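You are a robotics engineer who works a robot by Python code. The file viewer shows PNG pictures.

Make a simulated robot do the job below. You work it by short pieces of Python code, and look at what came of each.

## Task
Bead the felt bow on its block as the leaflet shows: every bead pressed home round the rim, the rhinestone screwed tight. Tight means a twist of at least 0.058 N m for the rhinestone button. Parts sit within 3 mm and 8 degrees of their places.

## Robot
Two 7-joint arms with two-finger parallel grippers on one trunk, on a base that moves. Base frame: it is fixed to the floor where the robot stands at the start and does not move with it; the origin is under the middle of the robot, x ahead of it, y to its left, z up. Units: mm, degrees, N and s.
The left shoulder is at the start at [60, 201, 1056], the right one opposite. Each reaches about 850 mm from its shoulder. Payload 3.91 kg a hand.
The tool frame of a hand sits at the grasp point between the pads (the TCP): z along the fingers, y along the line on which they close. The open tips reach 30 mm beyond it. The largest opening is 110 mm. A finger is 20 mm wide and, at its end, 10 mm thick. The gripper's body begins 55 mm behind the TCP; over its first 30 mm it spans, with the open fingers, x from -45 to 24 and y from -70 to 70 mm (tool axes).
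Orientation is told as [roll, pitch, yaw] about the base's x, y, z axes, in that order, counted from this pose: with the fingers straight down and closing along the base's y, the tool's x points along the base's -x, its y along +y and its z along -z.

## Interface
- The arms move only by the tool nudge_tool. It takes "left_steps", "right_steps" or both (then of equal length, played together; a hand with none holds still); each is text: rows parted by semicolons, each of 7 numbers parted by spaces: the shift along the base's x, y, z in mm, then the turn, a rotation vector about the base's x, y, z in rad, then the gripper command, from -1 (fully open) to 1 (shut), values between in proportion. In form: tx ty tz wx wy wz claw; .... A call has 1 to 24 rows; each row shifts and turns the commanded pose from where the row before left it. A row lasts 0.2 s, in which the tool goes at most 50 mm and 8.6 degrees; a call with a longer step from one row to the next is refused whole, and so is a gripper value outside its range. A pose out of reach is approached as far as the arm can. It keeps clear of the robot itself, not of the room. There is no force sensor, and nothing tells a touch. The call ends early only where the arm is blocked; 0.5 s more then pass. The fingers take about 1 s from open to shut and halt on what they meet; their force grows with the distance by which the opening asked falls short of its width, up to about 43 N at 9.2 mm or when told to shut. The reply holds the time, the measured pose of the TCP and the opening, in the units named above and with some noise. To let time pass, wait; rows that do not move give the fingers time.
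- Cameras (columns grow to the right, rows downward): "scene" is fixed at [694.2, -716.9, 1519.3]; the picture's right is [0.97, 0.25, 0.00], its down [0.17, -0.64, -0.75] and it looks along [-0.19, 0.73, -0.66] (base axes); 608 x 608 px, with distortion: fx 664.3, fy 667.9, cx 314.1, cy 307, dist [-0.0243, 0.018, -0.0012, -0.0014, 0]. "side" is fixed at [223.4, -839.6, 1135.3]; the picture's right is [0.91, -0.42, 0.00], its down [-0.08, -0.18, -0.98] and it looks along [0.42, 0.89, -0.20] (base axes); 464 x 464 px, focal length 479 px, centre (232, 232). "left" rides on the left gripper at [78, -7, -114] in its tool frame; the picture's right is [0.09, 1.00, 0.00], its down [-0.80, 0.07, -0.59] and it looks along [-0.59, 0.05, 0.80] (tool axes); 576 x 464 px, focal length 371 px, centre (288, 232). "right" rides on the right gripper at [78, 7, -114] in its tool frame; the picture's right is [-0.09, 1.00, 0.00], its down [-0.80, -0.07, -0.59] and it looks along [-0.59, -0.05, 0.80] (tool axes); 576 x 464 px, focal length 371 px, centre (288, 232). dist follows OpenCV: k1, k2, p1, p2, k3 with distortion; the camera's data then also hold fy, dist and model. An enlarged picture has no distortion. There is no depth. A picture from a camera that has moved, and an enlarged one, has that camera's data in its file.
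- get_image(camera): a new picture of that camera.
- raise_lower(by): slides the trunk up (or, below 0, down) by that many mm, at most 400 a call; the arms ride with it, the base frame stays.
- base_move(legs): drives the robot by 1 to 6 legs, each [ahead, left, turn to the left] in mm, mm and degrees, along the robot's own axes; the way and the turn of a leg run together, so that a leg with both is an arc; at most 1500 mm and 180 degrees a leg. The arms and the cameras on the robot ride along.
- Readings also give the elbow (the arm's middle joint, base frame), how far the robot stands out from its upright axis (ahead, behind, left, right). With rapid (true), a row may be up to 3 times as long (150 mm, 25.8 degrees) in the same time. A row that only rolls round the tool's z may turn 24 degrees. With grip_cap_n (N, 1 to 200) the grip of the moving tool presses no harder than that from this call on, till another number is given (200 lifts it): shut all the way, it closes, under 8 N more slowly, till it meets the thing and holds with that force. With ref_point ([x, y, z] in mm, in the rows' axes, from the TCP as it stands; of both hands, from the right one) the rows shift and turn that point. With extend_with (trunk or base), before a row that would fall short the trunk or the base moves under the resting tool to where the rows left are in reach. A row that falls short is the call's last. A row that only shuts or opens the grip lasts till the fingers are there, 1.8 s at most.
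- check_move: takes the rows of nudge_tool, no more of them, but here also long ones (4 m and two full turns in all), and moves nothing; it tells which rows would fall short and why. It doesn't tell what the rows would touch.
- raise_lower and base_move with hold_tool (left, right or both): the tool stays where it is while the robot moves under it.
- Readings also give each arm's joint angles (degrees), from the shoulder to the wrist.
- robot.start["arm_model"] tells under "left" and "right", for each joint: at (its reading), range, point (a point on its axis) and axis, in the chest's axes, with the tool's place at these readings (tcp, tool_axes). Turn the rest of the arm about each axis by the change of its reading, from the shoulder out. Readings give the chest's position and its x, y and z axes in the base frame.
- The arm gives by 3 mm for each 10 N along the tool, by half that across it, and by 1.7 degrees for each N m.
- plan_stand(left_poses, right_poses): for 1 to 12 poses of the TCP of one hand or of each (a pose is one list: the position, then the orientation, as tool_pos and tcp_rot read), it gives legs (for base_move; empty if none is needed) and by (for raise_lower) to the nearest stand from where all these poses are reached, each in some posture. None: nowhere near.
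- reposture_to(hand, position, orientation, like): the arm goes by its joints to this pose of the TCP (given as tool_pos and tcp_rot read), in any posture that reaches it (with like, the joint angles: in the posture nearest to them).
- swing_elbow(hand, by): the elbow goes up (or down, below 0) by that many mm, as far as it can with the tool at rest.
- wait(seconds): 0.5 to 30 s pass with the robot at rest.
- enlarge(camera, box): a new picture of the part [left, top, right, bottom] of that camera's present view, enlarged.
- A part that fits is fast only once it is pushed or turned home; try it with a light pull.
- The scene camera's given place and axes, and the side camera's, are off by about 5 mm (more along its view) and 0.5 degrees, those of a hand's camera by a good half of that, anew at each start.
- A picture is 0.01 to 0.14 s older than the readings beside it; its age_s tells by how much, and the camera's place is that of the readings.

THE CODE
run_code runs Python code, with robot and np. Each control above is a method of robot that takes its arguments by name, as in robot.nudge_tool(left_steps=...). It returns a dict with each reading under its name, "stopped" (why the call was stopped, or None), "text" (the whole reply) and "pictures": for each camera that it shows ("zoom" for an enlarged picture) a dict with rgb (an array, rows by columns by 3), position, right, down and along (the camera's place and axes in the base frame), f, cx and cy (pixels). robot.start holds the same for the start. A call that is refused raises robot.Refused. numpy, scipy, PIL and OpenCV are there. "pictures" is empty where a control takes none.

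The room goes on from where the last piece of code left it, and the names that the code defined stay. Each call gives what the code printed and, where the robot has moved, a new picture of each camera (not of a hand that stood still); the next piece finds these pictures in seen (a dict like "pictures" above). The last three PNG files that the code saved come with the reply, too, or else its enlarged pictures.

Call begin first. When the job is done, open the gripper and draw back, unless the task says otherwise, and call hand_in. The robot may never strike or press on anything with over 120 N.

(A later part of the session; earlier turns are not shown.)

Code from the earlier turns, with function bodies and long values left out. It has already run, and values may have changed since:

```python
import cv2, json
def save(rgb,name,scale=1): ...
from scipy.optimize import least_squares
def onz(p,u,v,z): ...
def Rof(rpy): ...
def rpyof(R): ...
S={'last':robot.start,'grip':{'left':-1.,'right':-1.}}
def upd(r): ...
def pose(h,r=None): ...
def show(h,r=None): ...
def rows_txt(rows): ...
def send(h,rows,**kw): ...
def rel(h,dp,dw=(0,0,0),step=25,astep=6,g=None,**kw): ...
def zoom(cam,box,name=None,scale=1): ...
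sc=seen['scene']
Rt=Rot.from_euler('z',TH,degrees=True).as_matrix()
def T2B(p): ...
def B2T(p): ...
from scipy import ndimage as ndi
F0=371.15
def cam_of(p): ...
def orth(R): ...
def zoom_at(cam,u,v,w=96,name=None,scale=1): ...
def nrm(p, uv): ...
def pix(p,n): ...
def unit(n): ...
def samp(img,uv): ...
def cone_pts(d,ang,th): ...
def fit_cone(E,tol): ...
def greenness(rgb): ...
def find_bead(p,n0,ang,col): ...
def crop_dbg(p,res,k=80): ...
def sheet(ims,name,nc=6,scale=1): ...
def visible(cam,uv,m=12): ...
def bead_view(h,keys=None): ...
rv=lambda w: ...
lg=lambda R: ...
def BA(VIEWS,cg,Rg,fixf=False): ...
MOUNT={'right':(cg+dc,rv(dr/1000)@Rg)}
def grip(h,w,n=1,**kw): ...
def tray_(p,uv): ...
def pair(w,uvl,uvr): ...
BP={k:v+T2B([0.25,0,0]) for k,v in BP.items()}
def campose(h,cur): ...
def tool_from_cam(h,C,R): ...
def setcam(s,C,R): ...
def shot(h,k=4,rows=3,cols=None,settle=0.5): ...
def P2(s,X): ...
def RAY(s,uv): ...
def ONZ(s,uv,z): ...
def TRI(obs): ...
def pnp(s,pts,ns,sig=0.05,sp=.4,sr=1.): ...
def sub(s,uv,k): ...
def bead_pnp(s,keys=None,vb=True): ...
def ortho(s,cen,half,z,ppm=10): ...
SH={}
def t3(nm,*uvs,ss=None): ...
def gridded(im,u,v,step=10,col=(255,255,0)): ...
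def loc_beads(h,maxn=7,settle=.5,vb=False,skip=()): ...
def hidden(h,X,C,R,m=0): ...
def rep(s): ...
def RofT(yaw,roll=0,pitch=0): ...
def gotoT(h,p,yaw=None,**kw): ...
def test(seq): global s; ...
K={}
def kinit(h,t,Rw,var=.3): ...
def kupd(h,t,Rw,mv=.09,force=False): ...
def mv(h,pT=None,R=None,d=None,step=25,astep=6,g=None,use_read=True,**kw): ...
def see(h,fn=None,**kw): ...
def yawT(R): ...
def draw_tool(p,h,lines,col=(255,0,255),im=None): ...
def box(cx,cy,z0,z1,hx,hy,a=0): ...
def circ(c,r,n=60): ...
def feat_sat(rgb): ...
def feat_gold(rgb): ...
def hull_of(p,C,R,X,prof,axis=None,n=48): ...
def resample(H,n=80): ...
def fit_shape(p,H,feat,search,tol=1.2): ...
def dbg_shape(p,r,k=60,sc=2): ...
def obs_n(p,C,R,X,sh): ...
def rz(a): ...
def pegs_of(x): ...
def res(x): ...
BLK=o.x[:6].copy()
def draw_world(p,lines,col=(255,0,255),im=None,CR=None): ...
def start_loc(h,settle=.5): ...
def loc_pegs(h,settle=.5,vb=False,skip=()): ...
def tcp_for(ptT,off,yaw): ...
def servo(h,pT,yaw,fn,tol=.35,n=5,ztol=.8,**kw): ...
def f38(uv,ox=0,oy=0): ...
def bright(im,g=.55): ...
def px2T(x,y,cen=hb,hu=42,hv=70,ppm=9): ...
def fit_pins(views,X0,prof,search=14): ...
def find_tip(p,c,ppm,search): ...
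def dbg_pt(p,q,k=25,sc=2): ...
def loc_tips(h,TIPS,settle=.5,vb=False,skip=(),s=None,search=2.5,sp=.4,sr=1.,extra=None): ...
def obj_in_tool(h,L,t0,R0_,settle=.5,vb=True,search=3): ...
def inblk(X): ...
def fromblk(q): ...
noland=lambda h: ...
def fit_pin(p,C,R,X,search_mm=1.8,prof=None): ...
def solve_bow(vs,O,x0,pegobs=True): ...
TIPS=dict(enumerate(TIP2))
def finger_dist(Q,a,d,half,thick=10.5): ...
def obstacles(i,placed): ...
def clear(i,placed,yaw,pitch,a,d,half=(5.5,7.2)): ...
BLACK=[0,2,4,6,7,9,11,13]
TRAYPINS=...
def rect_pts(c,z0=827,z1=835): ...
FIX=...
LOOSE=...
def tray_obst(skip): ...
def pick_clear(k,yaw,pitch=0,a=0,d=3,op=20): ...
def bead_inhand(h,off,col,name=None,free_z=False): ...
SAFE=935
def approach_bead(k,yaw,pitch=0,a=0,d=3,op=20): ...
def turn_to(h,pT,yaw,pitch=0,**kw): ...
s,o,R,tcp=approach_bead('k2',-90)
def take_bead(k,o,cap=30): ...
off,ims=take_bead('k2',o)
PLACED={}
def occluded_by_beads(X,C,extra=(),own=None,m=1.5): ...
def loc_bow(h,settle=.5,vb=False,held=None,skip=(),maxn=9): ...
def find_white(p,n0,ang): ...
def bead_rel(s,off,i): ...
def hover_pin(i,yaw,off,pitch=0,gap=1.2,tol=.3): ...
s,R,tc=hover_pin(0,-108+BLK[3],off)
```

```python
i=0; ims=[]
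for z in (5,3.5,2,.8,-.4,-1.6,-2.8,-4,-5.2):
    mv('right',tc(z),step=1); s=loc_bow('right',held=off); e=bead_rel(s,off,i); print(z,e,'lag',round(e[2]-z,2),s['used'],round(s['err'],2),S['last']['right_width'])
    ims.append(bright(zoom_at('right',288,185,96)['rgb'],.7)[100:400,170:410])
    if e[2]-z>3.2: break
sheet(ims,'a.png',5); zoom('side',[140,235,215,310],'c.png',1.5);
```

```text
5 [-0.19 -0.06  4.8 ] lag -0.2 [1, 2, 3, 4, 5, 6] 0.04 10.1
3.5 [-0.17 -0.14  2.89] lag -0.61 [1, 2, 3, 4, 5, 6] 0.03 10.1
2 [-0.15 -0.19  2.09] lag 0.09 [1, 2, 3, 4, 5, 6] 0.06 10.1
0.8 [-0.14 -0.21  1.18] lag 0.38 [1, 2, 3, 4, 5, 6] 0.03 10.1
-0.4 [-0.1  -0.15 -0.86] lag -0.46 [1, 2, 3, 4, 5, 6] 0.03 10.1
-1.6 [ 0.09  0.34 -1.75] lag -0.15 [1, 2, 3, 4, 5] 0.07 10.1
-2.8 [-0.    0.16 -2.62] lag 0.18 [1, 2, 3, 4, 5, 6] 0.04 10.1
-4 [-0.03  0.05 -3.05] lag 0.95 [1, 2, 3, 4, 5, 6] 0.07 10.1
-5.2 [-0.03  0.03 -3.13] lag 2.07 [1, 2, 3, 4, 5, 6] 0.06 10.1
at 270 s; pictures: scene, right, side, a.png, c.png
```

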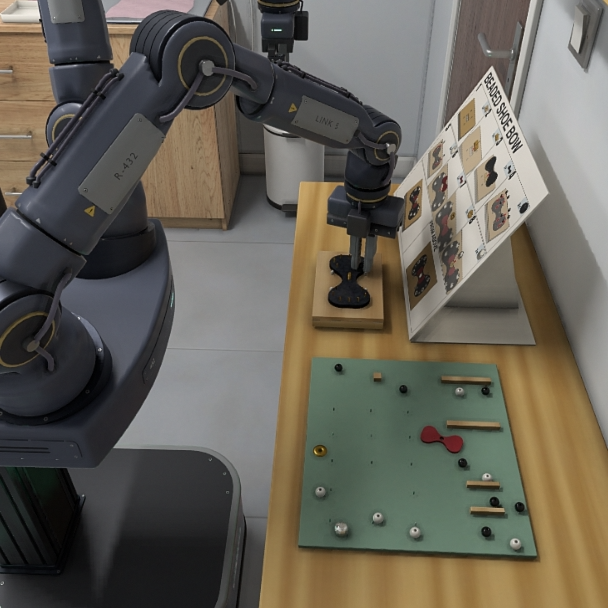

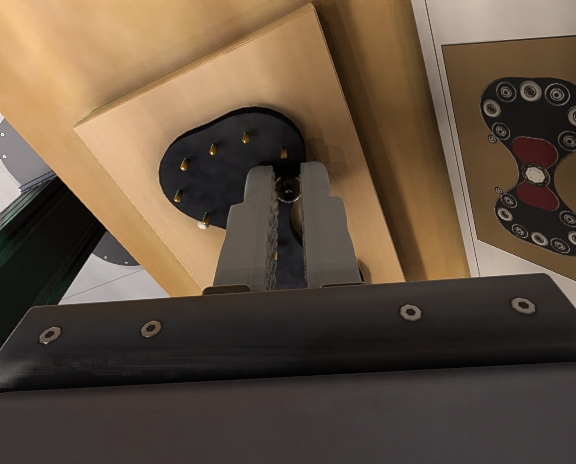

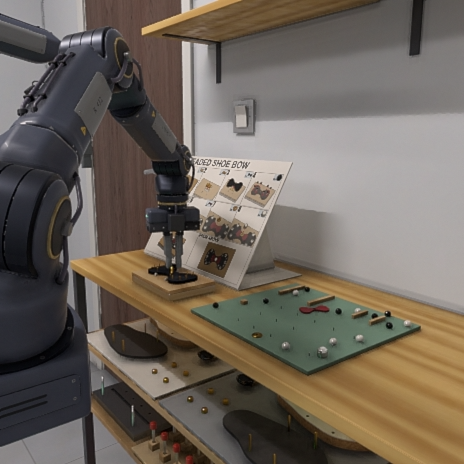

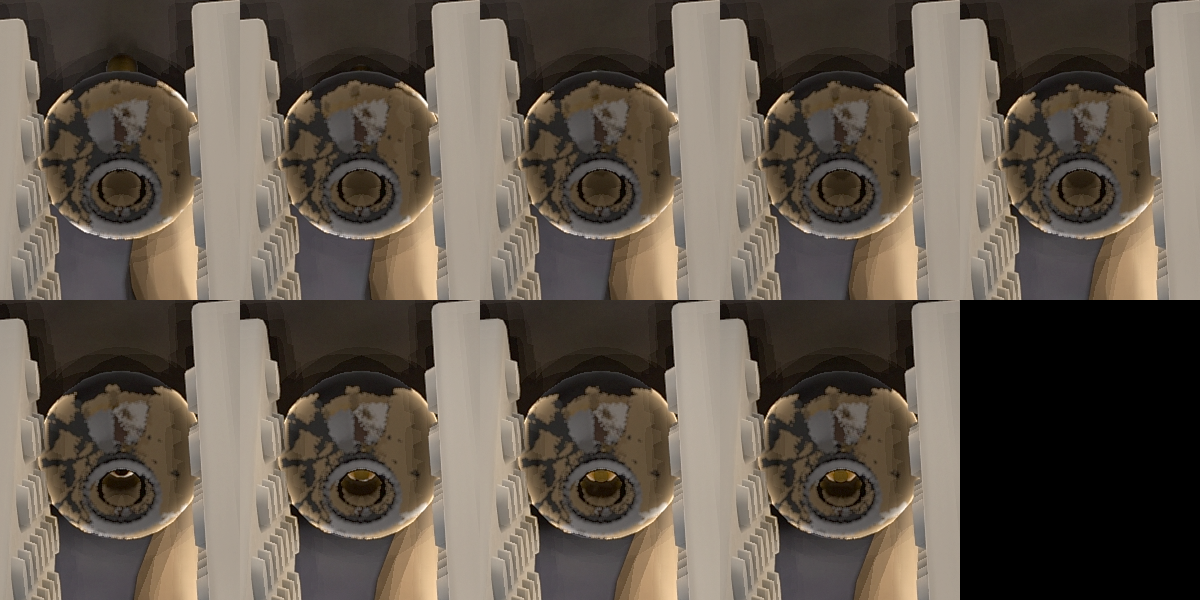

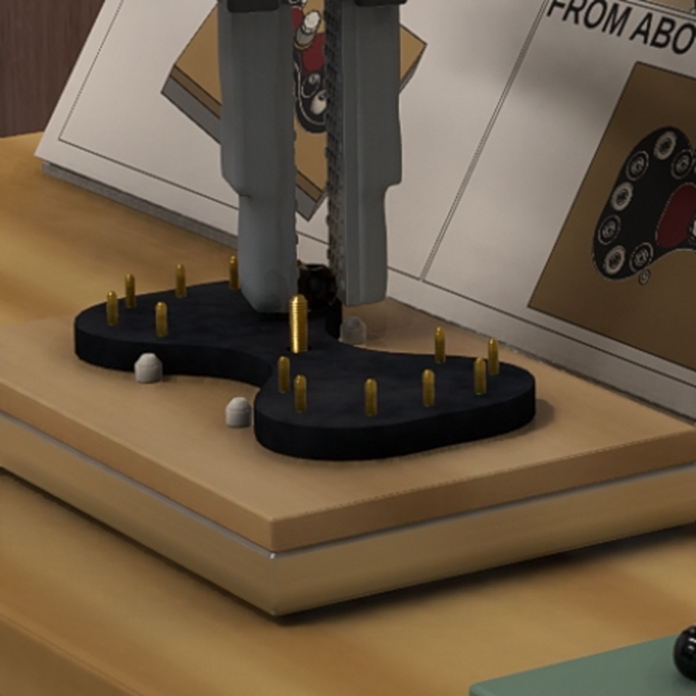

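```python
ims=[]
def rd(): return B2T(pose('right')[0])
for z in (-6.7,-8.2,-5,-3,-2,-1,0):
    mv('right',tc(z),step=1); s=loc_bow('right',held=off); e=bead_rel(s,off,i); print(z,e,'lag',round(e[2]-z,2),s['used'],round(s['err'],2),'read z',round(rd()[2]-tc(0)[2],2),rpyof(Rt.T@s['Rw']))
    ims.append(bright(zoom_at('right',288,185,96)['rgb'],.7)[100:400,170:410])
sheet(ims,'a.png',5); zoom('side',[140,235,215,310],'c.png',1.5);
```

```text
-6.7 [-0.03  0.05 -3.07] lag 3.63 [1, 2, 3, 4, 5, 6] 0.11 read z -3.56 [   0.06    0.02 -110.09]
-8.2 [-0.05  0.04 -3.14] lag 5.06 [1, 2, 3, 4, 5, 6] 0.09 read z -3.56 [   0.1     0.03 -110.05]
-5 [-0.02  0.07 -3.07] lag 1.93 [1, 2, 3, 4, 5, 6] 0.07 read z -3.46 [   0.06    0.02 -109.99]
-3 [-0.01  0.08 -3.05] lag -0.05 [1, 2, 3, 4, 5, 6] 0.07 read z -3.46 [   0.05    0.02 -110.02]
-2 [-0.01  0.08 -3.06] lag -1.06 [1, 2, 3, 4, 5, 6] 0.08 read z -3.36 [   0.04   -0.01 -110.14]
-1 [ 0.03  0.1  -2.98] lag -1.98 [1, 2, 3, 4, 5] 0.03 read z -2.16 [   0.07    0.01 -110.11]
0 [ 0.03  0.12 -2.96] lag -2.96 [1, 2, 3, 4] 0.08 read z 0.74 [   0.03    0.02 -110.08]
at 277 s; pictures: scene, side, a.png, c.png
```

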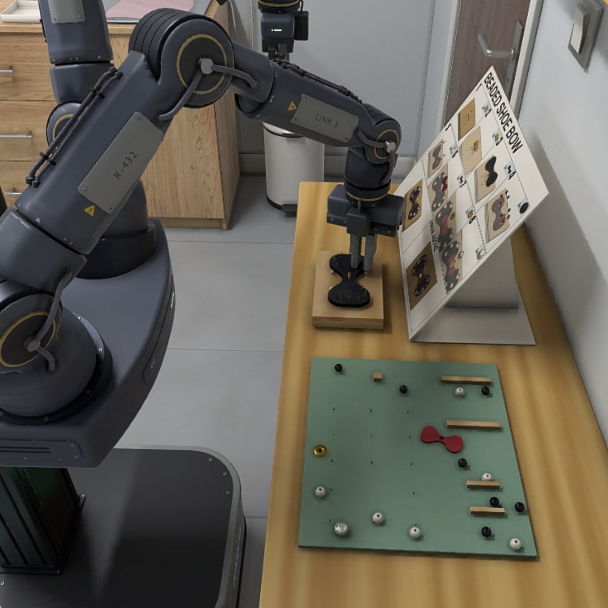

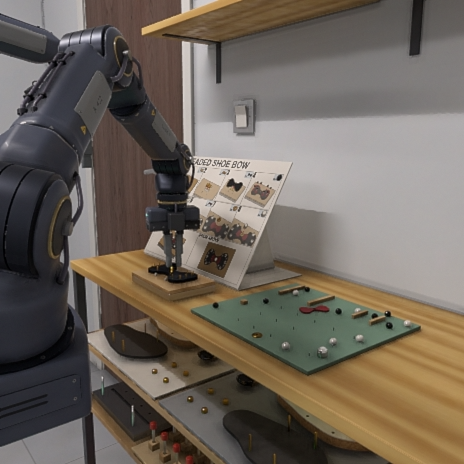

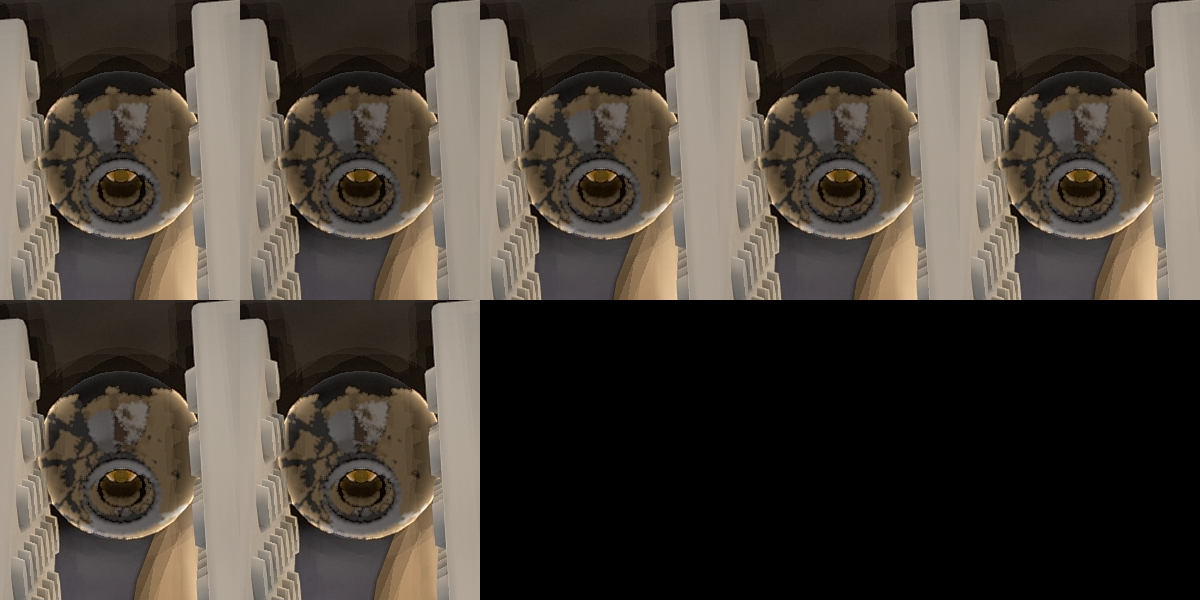

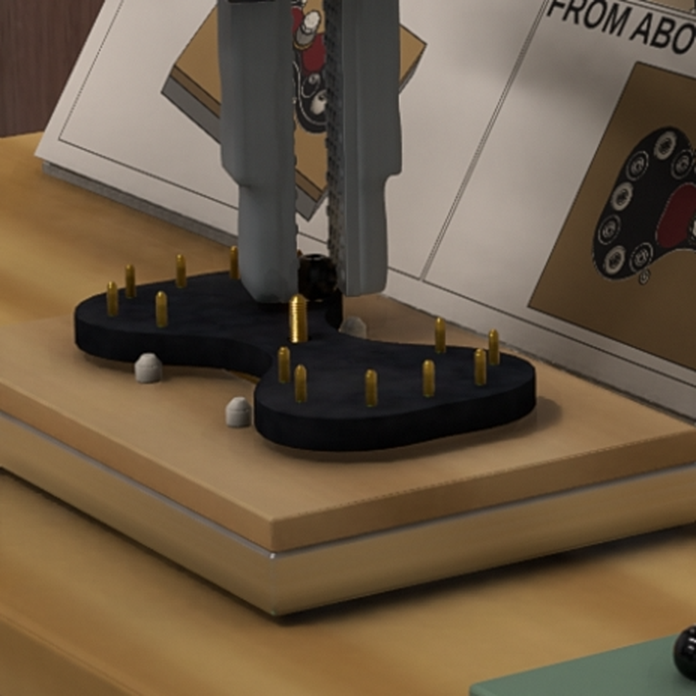

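```python
HOME=-3.05
mv('right',tc(-4.5),step=1); mv('right',tc(-3.2),step=1)
def release_rise(i,col,op=15.5):
    grip('right',op,2); upd(robot.wait(seconds=.5)); mv('right',d=(0,0,14),step=4)
    PLACED[i]=(col,TIPS[i]+[0,0,HOME]); mv('right',d=(0,0,20),step=10)
release_rise(0,'k'); show('right')
s=see('right',loc_bow,vb=True)
zoom_at('right',288,130,160,'b.png',1.3); zoom('side',[140,235,215,310],'c.png',1.5);
```

```text
right t 282.2 [548.5, 145.9, 918.0] [0.2, -0.2, -96.8] w 15.2 stopped: None
  pnp [1, 2, 3, 4, 5, 6] [ 0.59 -0.17  0.01 -0.07 -0.56 -1.2 ] err [0.06 0.04 0.01 0.01 0.01 0.01]
at 283 s; pictures: scene, right, side, b.png, c.png
```

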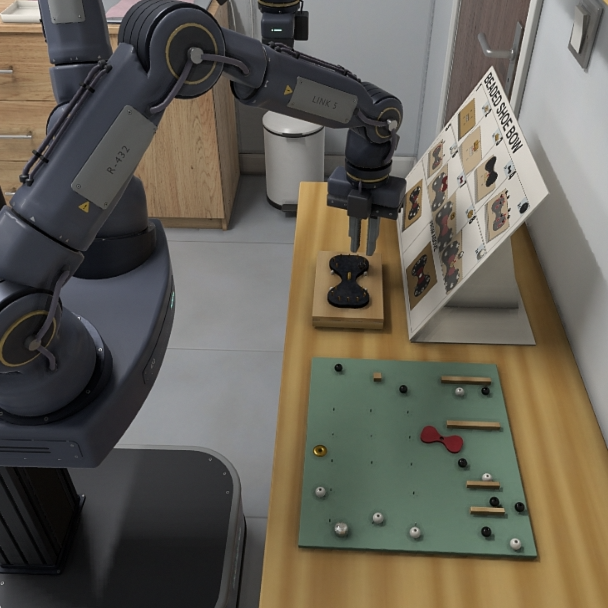

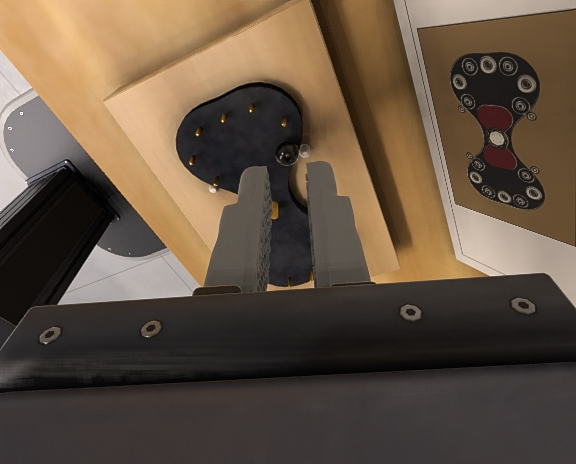

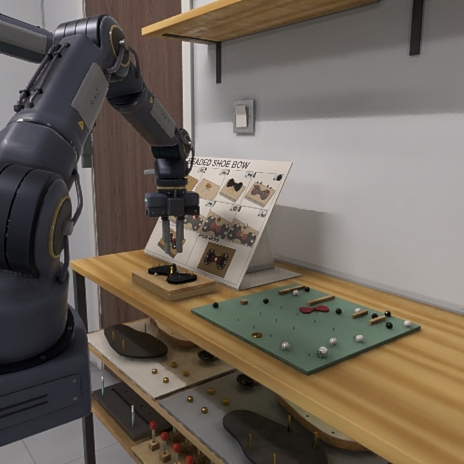

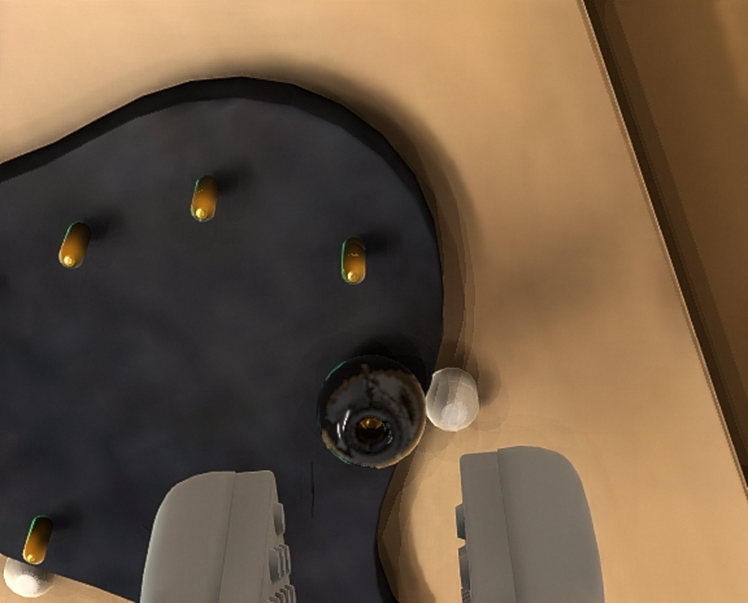

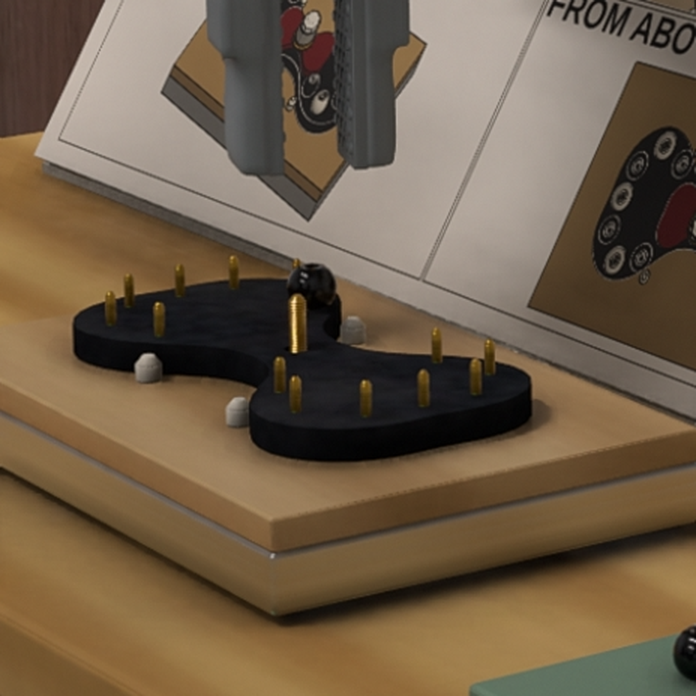

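```python
_pnp=pnp
def pnp(s,pts,ns,**kw):
    s['pts'],s['ns']=np.array(pts),np.array(ns); return _pnp(s,pts,ns,**kw)
def refit_bow(h,s):
    """let the bow's model take up its play (planar shift and turn)"""
    if len(s['used'])<3: return s
    C0,R0_=s['prior']; pts,ns=s['pts'],s['ns']; cen=np.mean(list(TIPS.values()),0)
    mvp=lambda X,b:(X-cen)@rz(b[2]).T+cen+[b[0],b[1],0]
    def res(x):
        R=rv(x[3:6]/1000)@R0_; Xc=(mvp(pts,x[6:])-C0-x[:3])@R
        return np.r_[((Xc[:,:2]/Xc[:,2:]-ns)*F0/.07).ravel(),x[:3]/.4,x[3:6]/1.,x[6:8]/.5,x[8]/.8]
    x=least_squares(res,np.zeros(9),loss='soft_l1').x
    for i in TIPS: TIPS[i]=mvp(TIPS[i],x[6:])
    for i in PLACED: PLACED[i]=(PLACED[i][0],mvp(PLACED[i][1],x[6:]))
    setcam(s,C0+x[:3],rv(x[3:6]/1000)@R0_); s['t'],s['Rw']=tool_from_cam(h,*cam_of(s)); print('  bow moved',x[6:]); return s
def hover_pin(i,yaw,off,pitch=0,gap=1.2,tol=.3):
    h='right'; R=RofT(yaw,0,pitch); tc=lambda z: B2T(TIPS[i])+[0,0,z]-Rt.T@R@off
    if B2T(K[h]['p'])[2]<SAFE-1: mv(h,d=(0,0,SAFE-B2T(K[h]['p'])[2]),step=15)
    turn_to(h,[*tc(0)[:2],SAFE],yaw,pitch)
    fn=lambda h: loc_bow(h,held=off)
    mv(h,tc(24),R,step=12); s=see(h,lambda h: refit_bow(h,loc_bow(h,held=off))); print('  high',bead_rel(s,off,i),s['used'],round(s['err'],2))
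    mv(h,tc(12),R,step=6); s=see(h,fn); print('  mid',bead_rel(s,off,i),s['used'],round(s['err'],2))
    ok=False
    for n_ in range(6):
        mv(h,tc(5.2+gap),R,step=3); s=see(h,fn); e=bead_rel(s,off,i); print('  low',e,s['used'],round(s['err'],2),'cmd',B2T(K[h]['p'])-tc(0))
        if np.hypot(*e[:2])<tol+.1*(n_>1) and np.hypot(*(B2T(K[h]['p'])-tc(0))[:2])<tol: ok=True; break
        mv(h,tc(5.2+gap+2),R,step=3); s=see(h,fn)
    assert ok and len(s['used'])>=3 and s['err']<.4,'not aligned'
    return s,R,tc
def inhand_pic(off):
    c,Rm=MOUNT['right']; Xc=Rm.T@(off-c); uv=Xc[:2]/Xc[2]*F0+[288,232]; return bright(zoom_at('right',*uv)['rgb'],.7)[80:380,168:408]
def seat(i,off,tc,ims):
    h='right'
    def go(z,step=1):
        mv(h,tc(z),step=step); s=loc_bow(h,held=off); e=bead_rel(s,off,i); print('  z',z,e,'lag',round(e[2]-z,2),len(s['used']),round(s['err'],2),'read',round(rd()[2]-tc(0)[2],1)); return e
    e=go(2.5); assert e[2]-2.5<1.1,'blocked at the tip'
    e=go(-1.5); assert e[2]+1.5<1.3,'blocked on the pin'
    e=go(-7.2); ims.append(inhand_pic(off)); zh=e[2]; assert -3.9<zh<-2.3,'not home'
    mv(h,tc(-3.2),step=1.5); e=go(-.7); print('  pull: bead rose on its pin by',round(e[2]-zh,2)); fast=e[2]-zh<.5
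    mv(h,tc(-4.3),step=1); mv(h,tc(-3.2),step=1); assert fast,'not fast'
def do_bead(k,pyaw,i,yaw,a=0):
    s,o,R,tcp=approach_bead(k,pyaw,a=a); assert np.abs(o-[a,0,27]).max()<1.3,o
    off,ims=take_bead(k,o); assert 9<S['last']['right_width']<12 and abs(off[0]-a)<1.5
    G['off']=off; G['ims']=ims=[ims[1][10:310,40:280]]
    s,R,tc=hover_pin(i,yaw+BLK[3],off); G['tc']=tc
    seat(i,off,tc,ims); release_rise(i,k[0]); return ims
G={}
def nvis(i,yaw,off=np.array([0,0,27.]),pitch=0,z=3):
    Rw=RofT(yaw+BLK[3],0,pitch); t=TIPS[i]+[0,0,z]-Rw@off; c,Rm=MOUNT['right']; C=t+Rw@c; R=Rw@Rm; out=[]
    w0=S['last']['right_width']; S['last']['right_width']=10.1
    for j,X in TIPS.items():
        Xc=R.T@(X-C); uv=Xc[:2]/Xc[2]*F0+[288,232]
        if j!=i and (j not in PLACED or PLACED[j][0]=='w') and 12<uv[0]<564 and 12<uv[1]<268 and not hidden('right',X-[0,0,1],C,R,2.5 if j not in PLACED else 6.5) and not occluded_by_beads(X,C,[t+Rw@off],j,2.5): out.append(j)
    S['last']['right_width']=w0; return out
for i,ys in [(6,(-72,108)),(2,(-24,156)),(4,(24,-156)),(7,(108,-72)),(13,(72,)),(9,(24,-156)),(11,(-24,156))]:
    for y in ys: print(i,y,nvis(i,y),np.round(clear(i,BLACK,y,0,0,3),1))
ims=do_bead('k1',-90,6,-72); sheet(ims,'a.png',4); zoom('side',[140,235,215,310],'c.png',1.5);
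```

```text
6 -72 [1, 2, 3, 4, 5] [6.8 2.4]
6 108 [1, 2, 5, 7, 13] [6.8 2.4]
2 -24 [3, 4, 5, 6, 7, 10, 11, 12, 13] [2.1 2.4]
2 156 [1, 6, 7, 8, 12, 13] [2.1 2.4]
4 24 [5, 6, 7, 8, 9, 12, 13] [2.1 2.4]
4 -156 [1, 2, 3, 7, 8, 9, 10, 11, 12, 13] [2.1 2.4]
7 108 [8, 9, 10, 11, 12, 13] [6.8 2.4]
7 -72 [6, 8, 11, 12, 13] [6.8 2.4]
13 72 [7, 8, 9, 10, 11, 12] [6.8 2.4]
9 24 [1, 2, 3, 4, 5, 6, 10, 11, 12, 13] [2.1 2.4]
9 -156 [1, 4, 5, 6, 7, 8, 13] [2.1 2.4]
11 -24 [1, 5, 6, 7, 12, 13] [2.1 2.4]
11 156 [1, 2, 3, 6, 7, 8, 9, 10] [2.1 2.4]
k1 clearance 30.58
  hover err [ 0.49 -0.89 -1.25] ['k3']
  bead in tool [ 0.52  0.84 27.2 ] []
  width 10.8 10.8 closed [-0.46  0.92 27.2 ] 5.7 0.4 lifted [-1.06 -0.11 27.2 ] 5.92 0.74
  bow moved [ 0.03 -0.04  0.18]
  high [ 0.98  0.02 24.16] [1, 2, 3, 4, 5, 6] 0.05
  mid [-0.47 -0.4  12.21] [1, 2, 3, 4, 5] 0.05
  low [ 0.44 -0.57  7.13] [1, 2, 3, 4, 5] 0.05 cmd [ 0.15 -0.19  6.64]
  low [0.23 0.23 6.62] [1, 2, 3, 4, 5] 0.06 cmd [0.07 0.06 6.45]
  low [-0.29 -0.24  6.32] [1, 2, 3, 4, 5] 0.06 cmd [-0.04 -0.04  6.38]
  z 2.5 [-0.52 -0.57  2.51] lag 0.01 5 0.07 read 2.2
  z -1.5 [-0.21 -0.61 -1.48] lag 0.02 5 0.05 read -0.8
  z -7.2 [ 0.03 -0.72 -4.5 ] lag 2.7 5 0.08 read -4.8
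Traceback (most recent call last):
  File "code47", line 58, in <module>
    ims=do_bead('k1',-90,6,-72); sheet(ims,'a.png',4); zoom('side',[140,235,215,310],'c.png',1.5);
  File "code47", line 47, in do_bead
    seat(i,off,tc,ims); release_rise(i,k[0]); return ims
    ~~~~^^^^^^^^^^^^^^
  File "code47", line 39, in seat
    e=go(-7.2); ims.append(inhand_pic(off)); zh=e[2]; assert -3.9<zh<-2.3,'not home'
                                                             ^^^^^^^^^^^^
AssertionError: not home
at 311 s; pictures: scene, right, side, 1174_zoom.png, 1175_zoom.png, 1176_zoom.png
```

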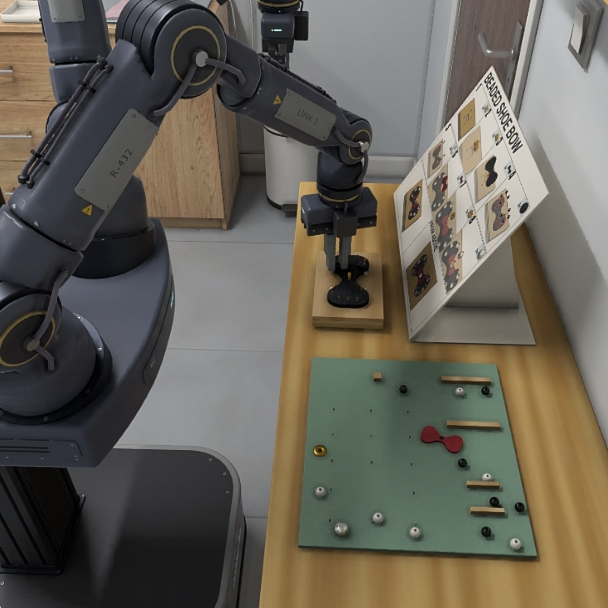

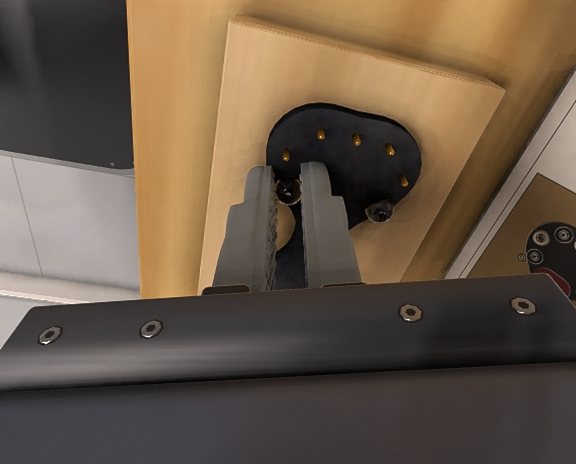

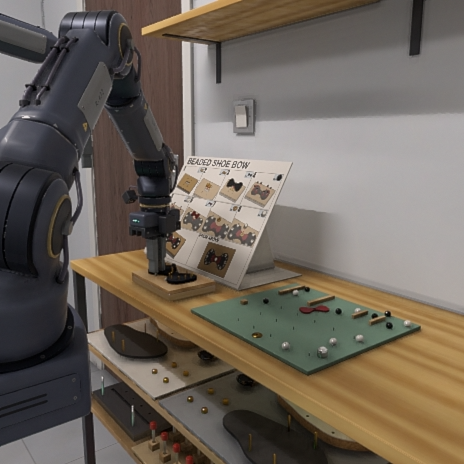

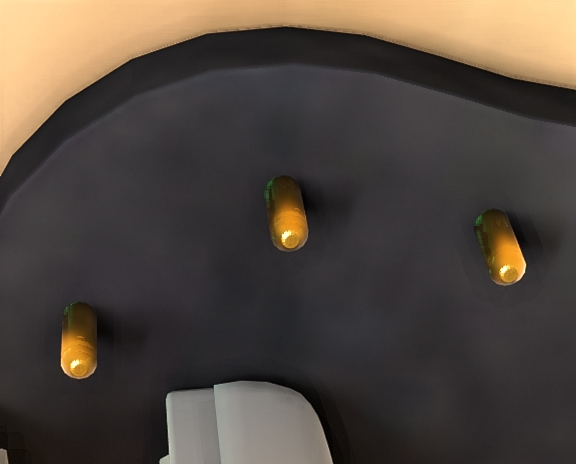

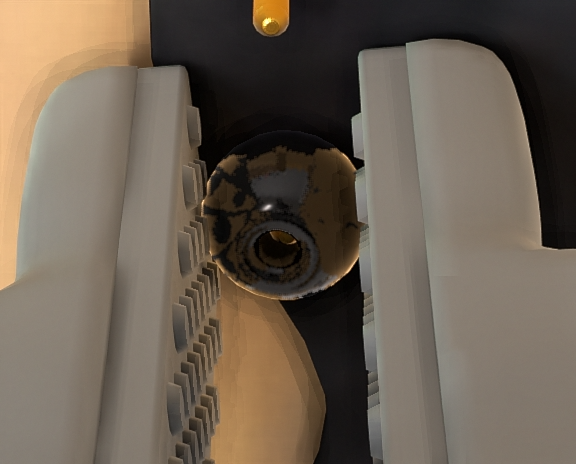

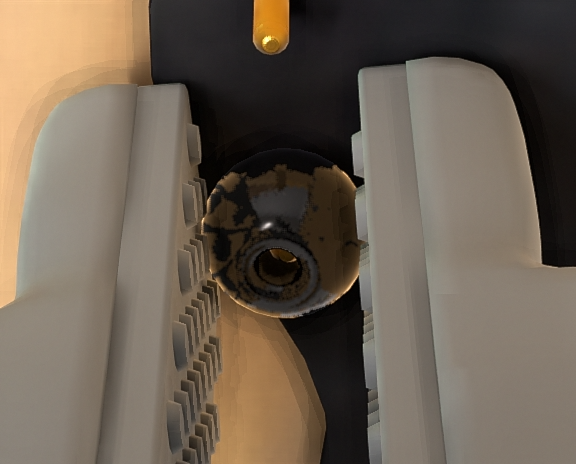

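```python
h='right'; i=6; off=G['off']; tc=G['tc']; ims=G['ims']
def go(z,step=1):
    mv(h,tc(z),step=step); s=loc_bow(h,held=off); e=bead_rel(s,off,i); print('  z',z,e,'lag',round(e[2]-z,2),len(s['used']),round(s['err'],2),'read',round(rd()[2]-tc(0)[2],1),S['last']['right_width']); ims.append(inhand_pic(off)); return e
go(-9); go(-4.6); go(-2); go(-5.8); go(-4.6)
sheet(ims,'a.png',4,1.3)
```

```text
z -9 [ 0.17 -0.55 -4.71] lag 4.29 5 0.06 read -5.0 10.7
  z -4.6 [-0.07 -0.71 -4.  ] lag 0.6 5 0.08 read -4.3 10.7
  z -2 [-0.17 -0.94 -1.35] lag 0.65 5 0.07 read -0.8 10.7
  z -5.8 [-0.04 -0.93 -4.24] lag 1.56 5 0.05 read -3.8 10.7
  z -4.6 [-0.03 -0.78 -3.9 ] lag 0.7 5 0.06 read -3.5 10.7
at 318 s; pictures: scene, side, a.png
```

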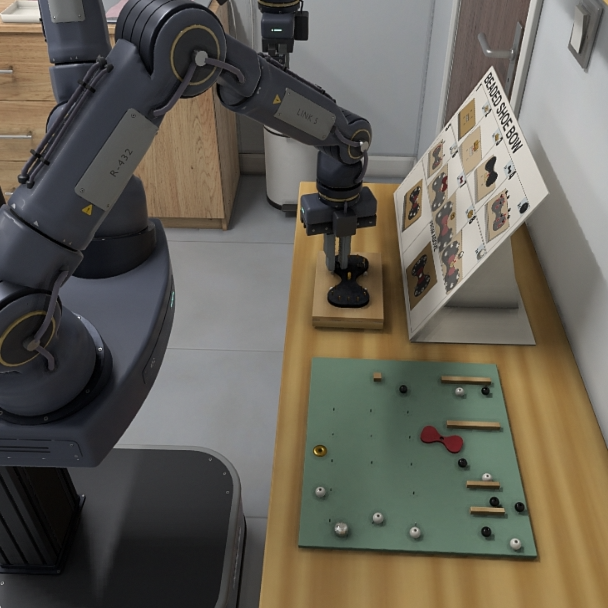

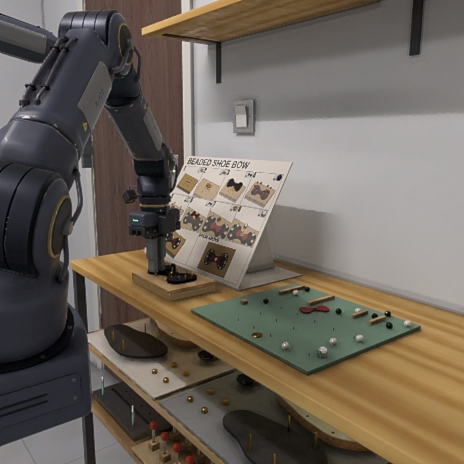

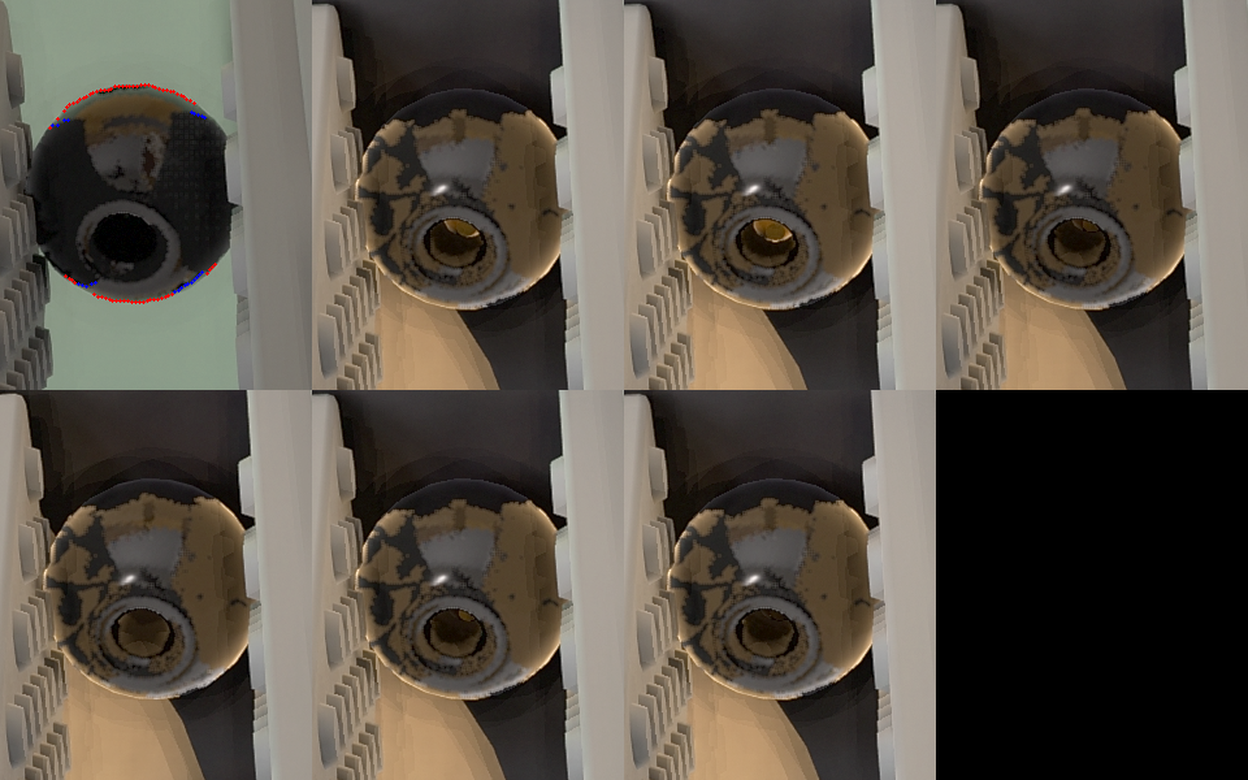

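```python
ims=[]
go(-3.5); grip(h,17,2); upd(robot.wait(seconds=1)); e=go(-3.5)
s=loc_bow(h,held=off); p=zoom_at(h,288,188)
def ring_overlay(p,s,cen,tip):
    L=[circ(B2T(cen)+[0,0,5.3],2.7),circ(B2T(cen)+[0,0,4.7],1.7),circ(B2T(tip),.5)]
    im=draw_world(p,L,CR=cam_of(s),im=bright(p['rgb'],.7).copy()); C,R=cam_of(s); Xc=R.T@(cen-C); D=np.linalg.norm(Xc); th=np.linspace(0,6.283,80)
    cv2.polylines(im,[np.round(pix(p,cone_pts(Xc/D,np.full(80,np.arcsin(6/D)),th))*16).astype(np.int32)],True,(0,255,255),1,cv2.LINE_AA,4); return im
save(ring_overlay(p,s,TIPS[6]+[0,0,HOME],TIPS[6])[100:380,140:440],'b.png',3); sheet(ims,'a.png',4,1.3)
```

```text
z -3.5 [-0.12 -0.81 -2.75] lag 0.75 5 0.05 read -2.6 10.7
  z -3.5 [-0.05 -0.88 -2.55] lag 0.95 5 0.05 read -2.5 17.5
at 323 s; pictures: scene, right, side, b.png, a.png
```

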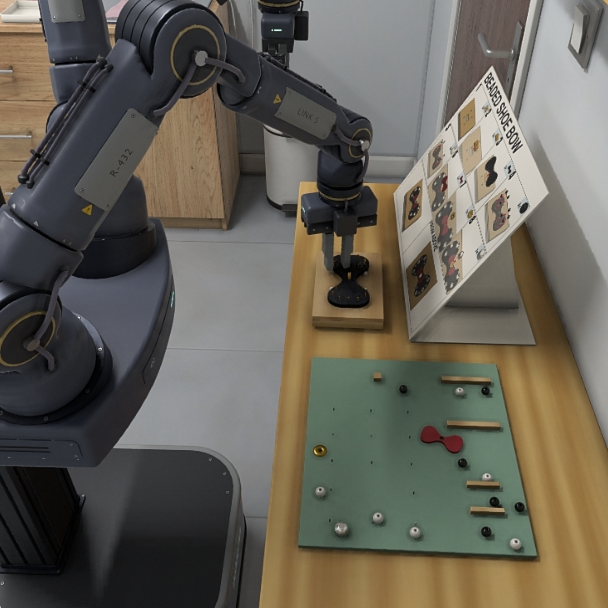

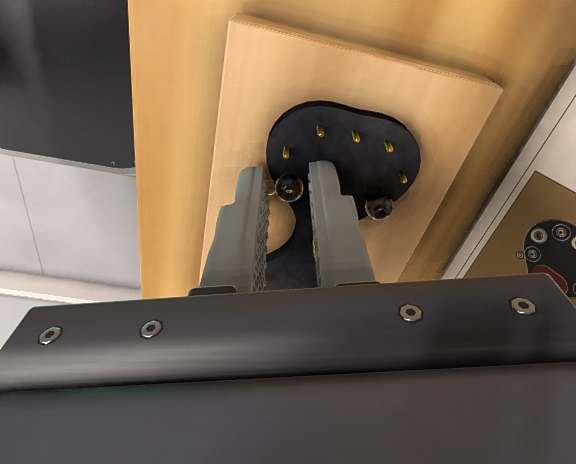

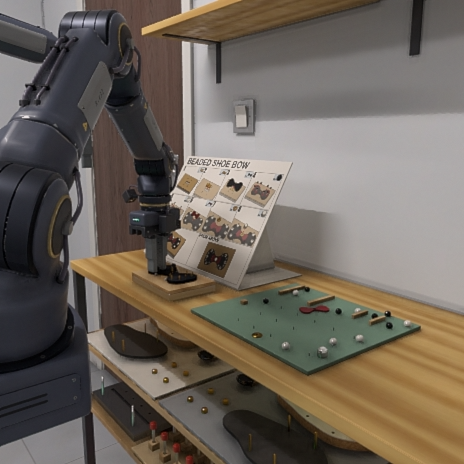

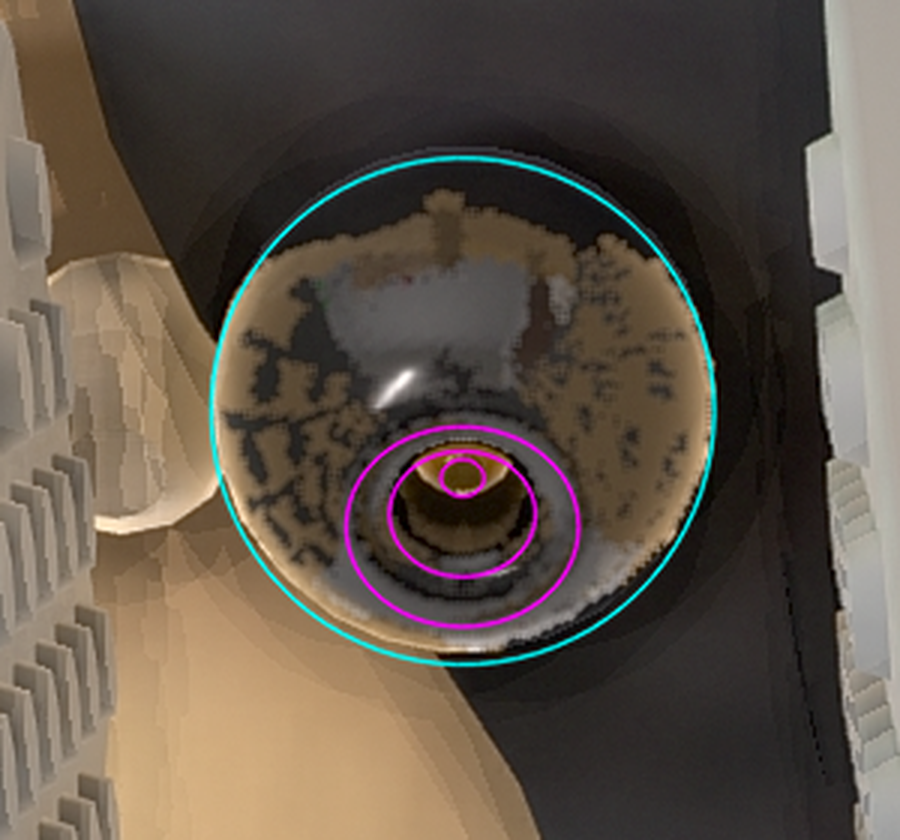

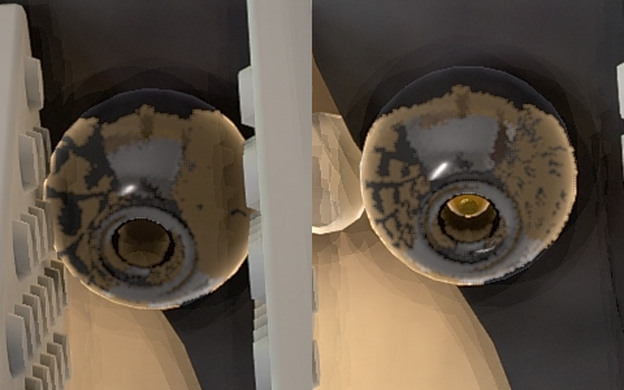

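```python
off=np.array([0,0,27.]); R=RofT(-72+BLK[3]); tc=lambda z: B2T(TIPS[6])+[0,0,z]-Rt.T@R@off; ims=[]
kupd(h,s['t'],s['Rw'],.05,force=True)
mv(h,tc(-1),step=1); s=see(h,lambda h: loc_bow(h,held=off)); print(bead_rel(s,off,6))
mv(h,tc(HOME),step=1); s=see(h,lambda h: loc_bow(h,held=off)); print(bead_rel(s,off,6))
grip(h,0,1); upd(robot.wait(seconds=.7))
go(HOME); go(-7.8); mv(h,tc(-3.2),step=1.5); go(-.7); go(-4.3); go(-3.2)
sheet(ims,'a.png',5,1.2)
```

```text
[-0.49 -0.15 -0.91]
[-0.5  -0.29 -3.03]
  z -3.05 [-0.17  0.52 -2.69] lag 0.36 5 0.07 read -2.8 10.6
  z -7.8 [-0.13  0.59 -2.95] lag 4.85 5 0.11 read -2.4 10.6
  z -0.7 [ 0.02  0.47 -3.3 ] lag -2.6 5 0.22 read -0.6 10.6
  z -4.3 [-0.11  0.56 -3.01] lag 1.29 5 0.13 read -3.0 10.6
  z -3.2 [-0.01  0.49 -3.23] lag -0.03 5 0.17 read -2.9 10.6
at 334 s; pictures: scene, right, side, a.png
```

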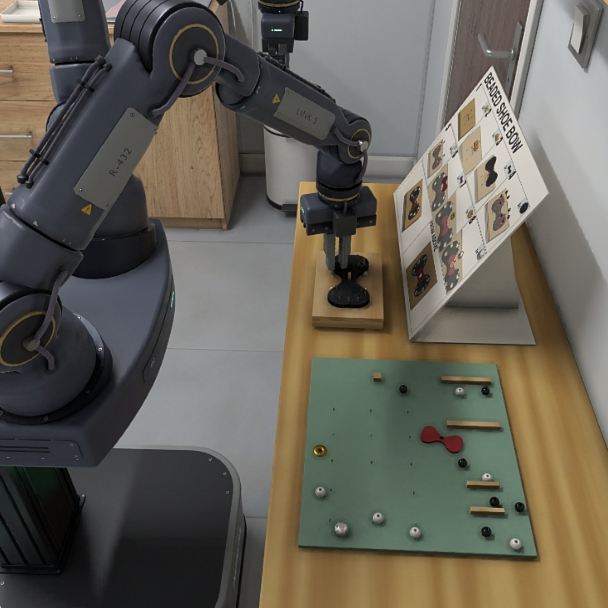

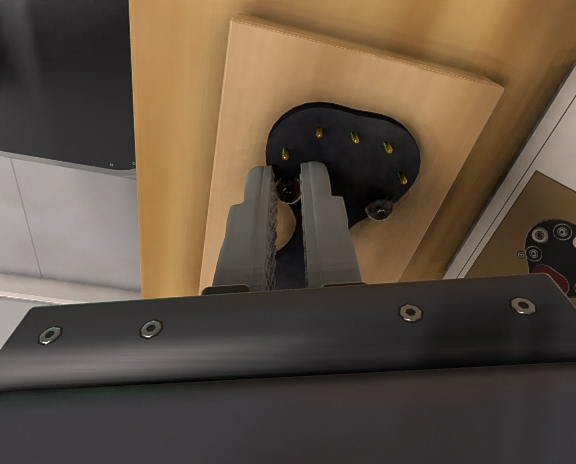

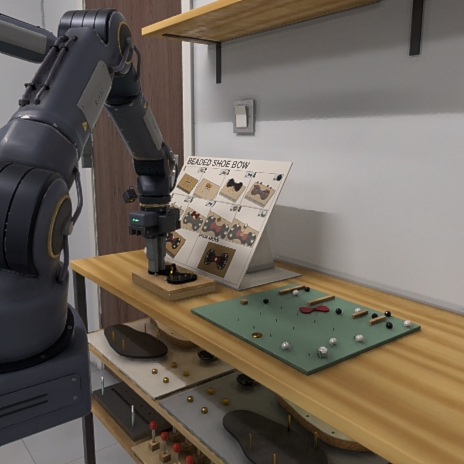

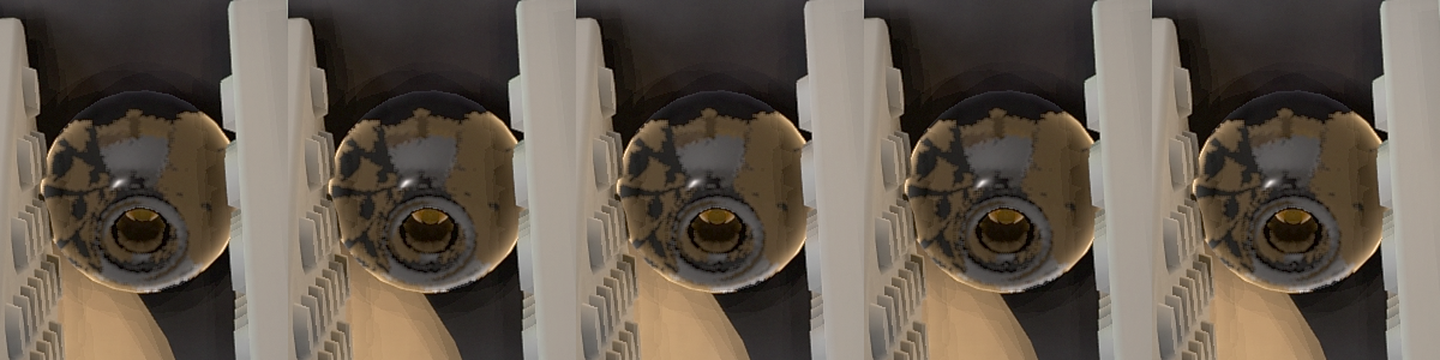

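```python
release_rise(6,'k'); mv(h,d=(0,0,20))
TP={i:T2B([*q,831.8]) for i,q in enumerate(TRAYPINS)}
ims=[]
for it in range(2):
    ims=[]
    for i,X in TP.items():
        ob=[]
        for nm in 'abcghimn':
            q=SH[nm]; C,R=cam_of(q); uv=P2(q,X); Xc=R.T@(X-C)
            if not(40<uv[0]<2260 and 20<uv[1]<1080) or not visible('right',(uv+.5)/4,10): continue
            if nm in 'abcghi' and i in(5,6,7,8): continue
            ppm=q['f']/Xc[2]; t,sc_=find_tip(q,uv,ppm*.7,(1.5 if it==0 else .6)*ppm)
            if sc_>20: ob.append((q,t)); ims.append(dbg_pt(q,t,15,2))
        if len(ob)>=3:
            X,e=TRI(ob); TP[i]=X
            if it: print(i,B2T(X),e)
        elif it: print(i,'few',len(ob),[B2T(ONZ(q,t,831.8)) for q,t in ob])
sheet(ims,'a.png',16)
```

```text
0 [ 522.51 -263.15  831.98] [0.03, 0.12, 0.1, 0.02]
1 [ 521.38 -305.19  832.06] [0.04, 0.01, 0.08, 0.11, 0.04]
2 [ 520.26 -347.2   832.08] [0.03, 0.03, 0.1, 0.09, 0.03]
3 [ 519.18 -389.21  832.1 ] [0.04, 0.02, 0.06, 0.03]
4 [ 518.07 -431.24  832.05] [0.03, 0.03, 0.03]
5 few 1 [array([ 572.6 , -264.46,  831.8 ])]
6 few 1 [array([ 571.5 , -306.52,  831.8 ])]
7 few 1 [array([ 570.39, -348.6 ,  831.8 ])]
8 few 1 [array([ 568.17, -432.67,  831.8 ])]
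9 [ 622.56 -265.8   832.03] [0.01, 0.07, 0.05, 0.04, 0.07]
10 [ 621.46 -307.8   832.03] [0.03, 0.07, 0.03, 0.08, 0.03, 0.04, 0.07]
11 [ 620.34 -349.83  832.04] [0.04, 0.07, 0.02, 0.08, 0.04, 0.03, 0.05]
12 [ 619.23 -391.88  832.02] [0.04, 0.02, 0.07, 0.03, 0.06, 0.06]
13 [ 618.12 -433.93  831.99] [0.07, 0.03, 0.03, 0.03]
at 338 s; pictures: scene, right, side, a.png
```

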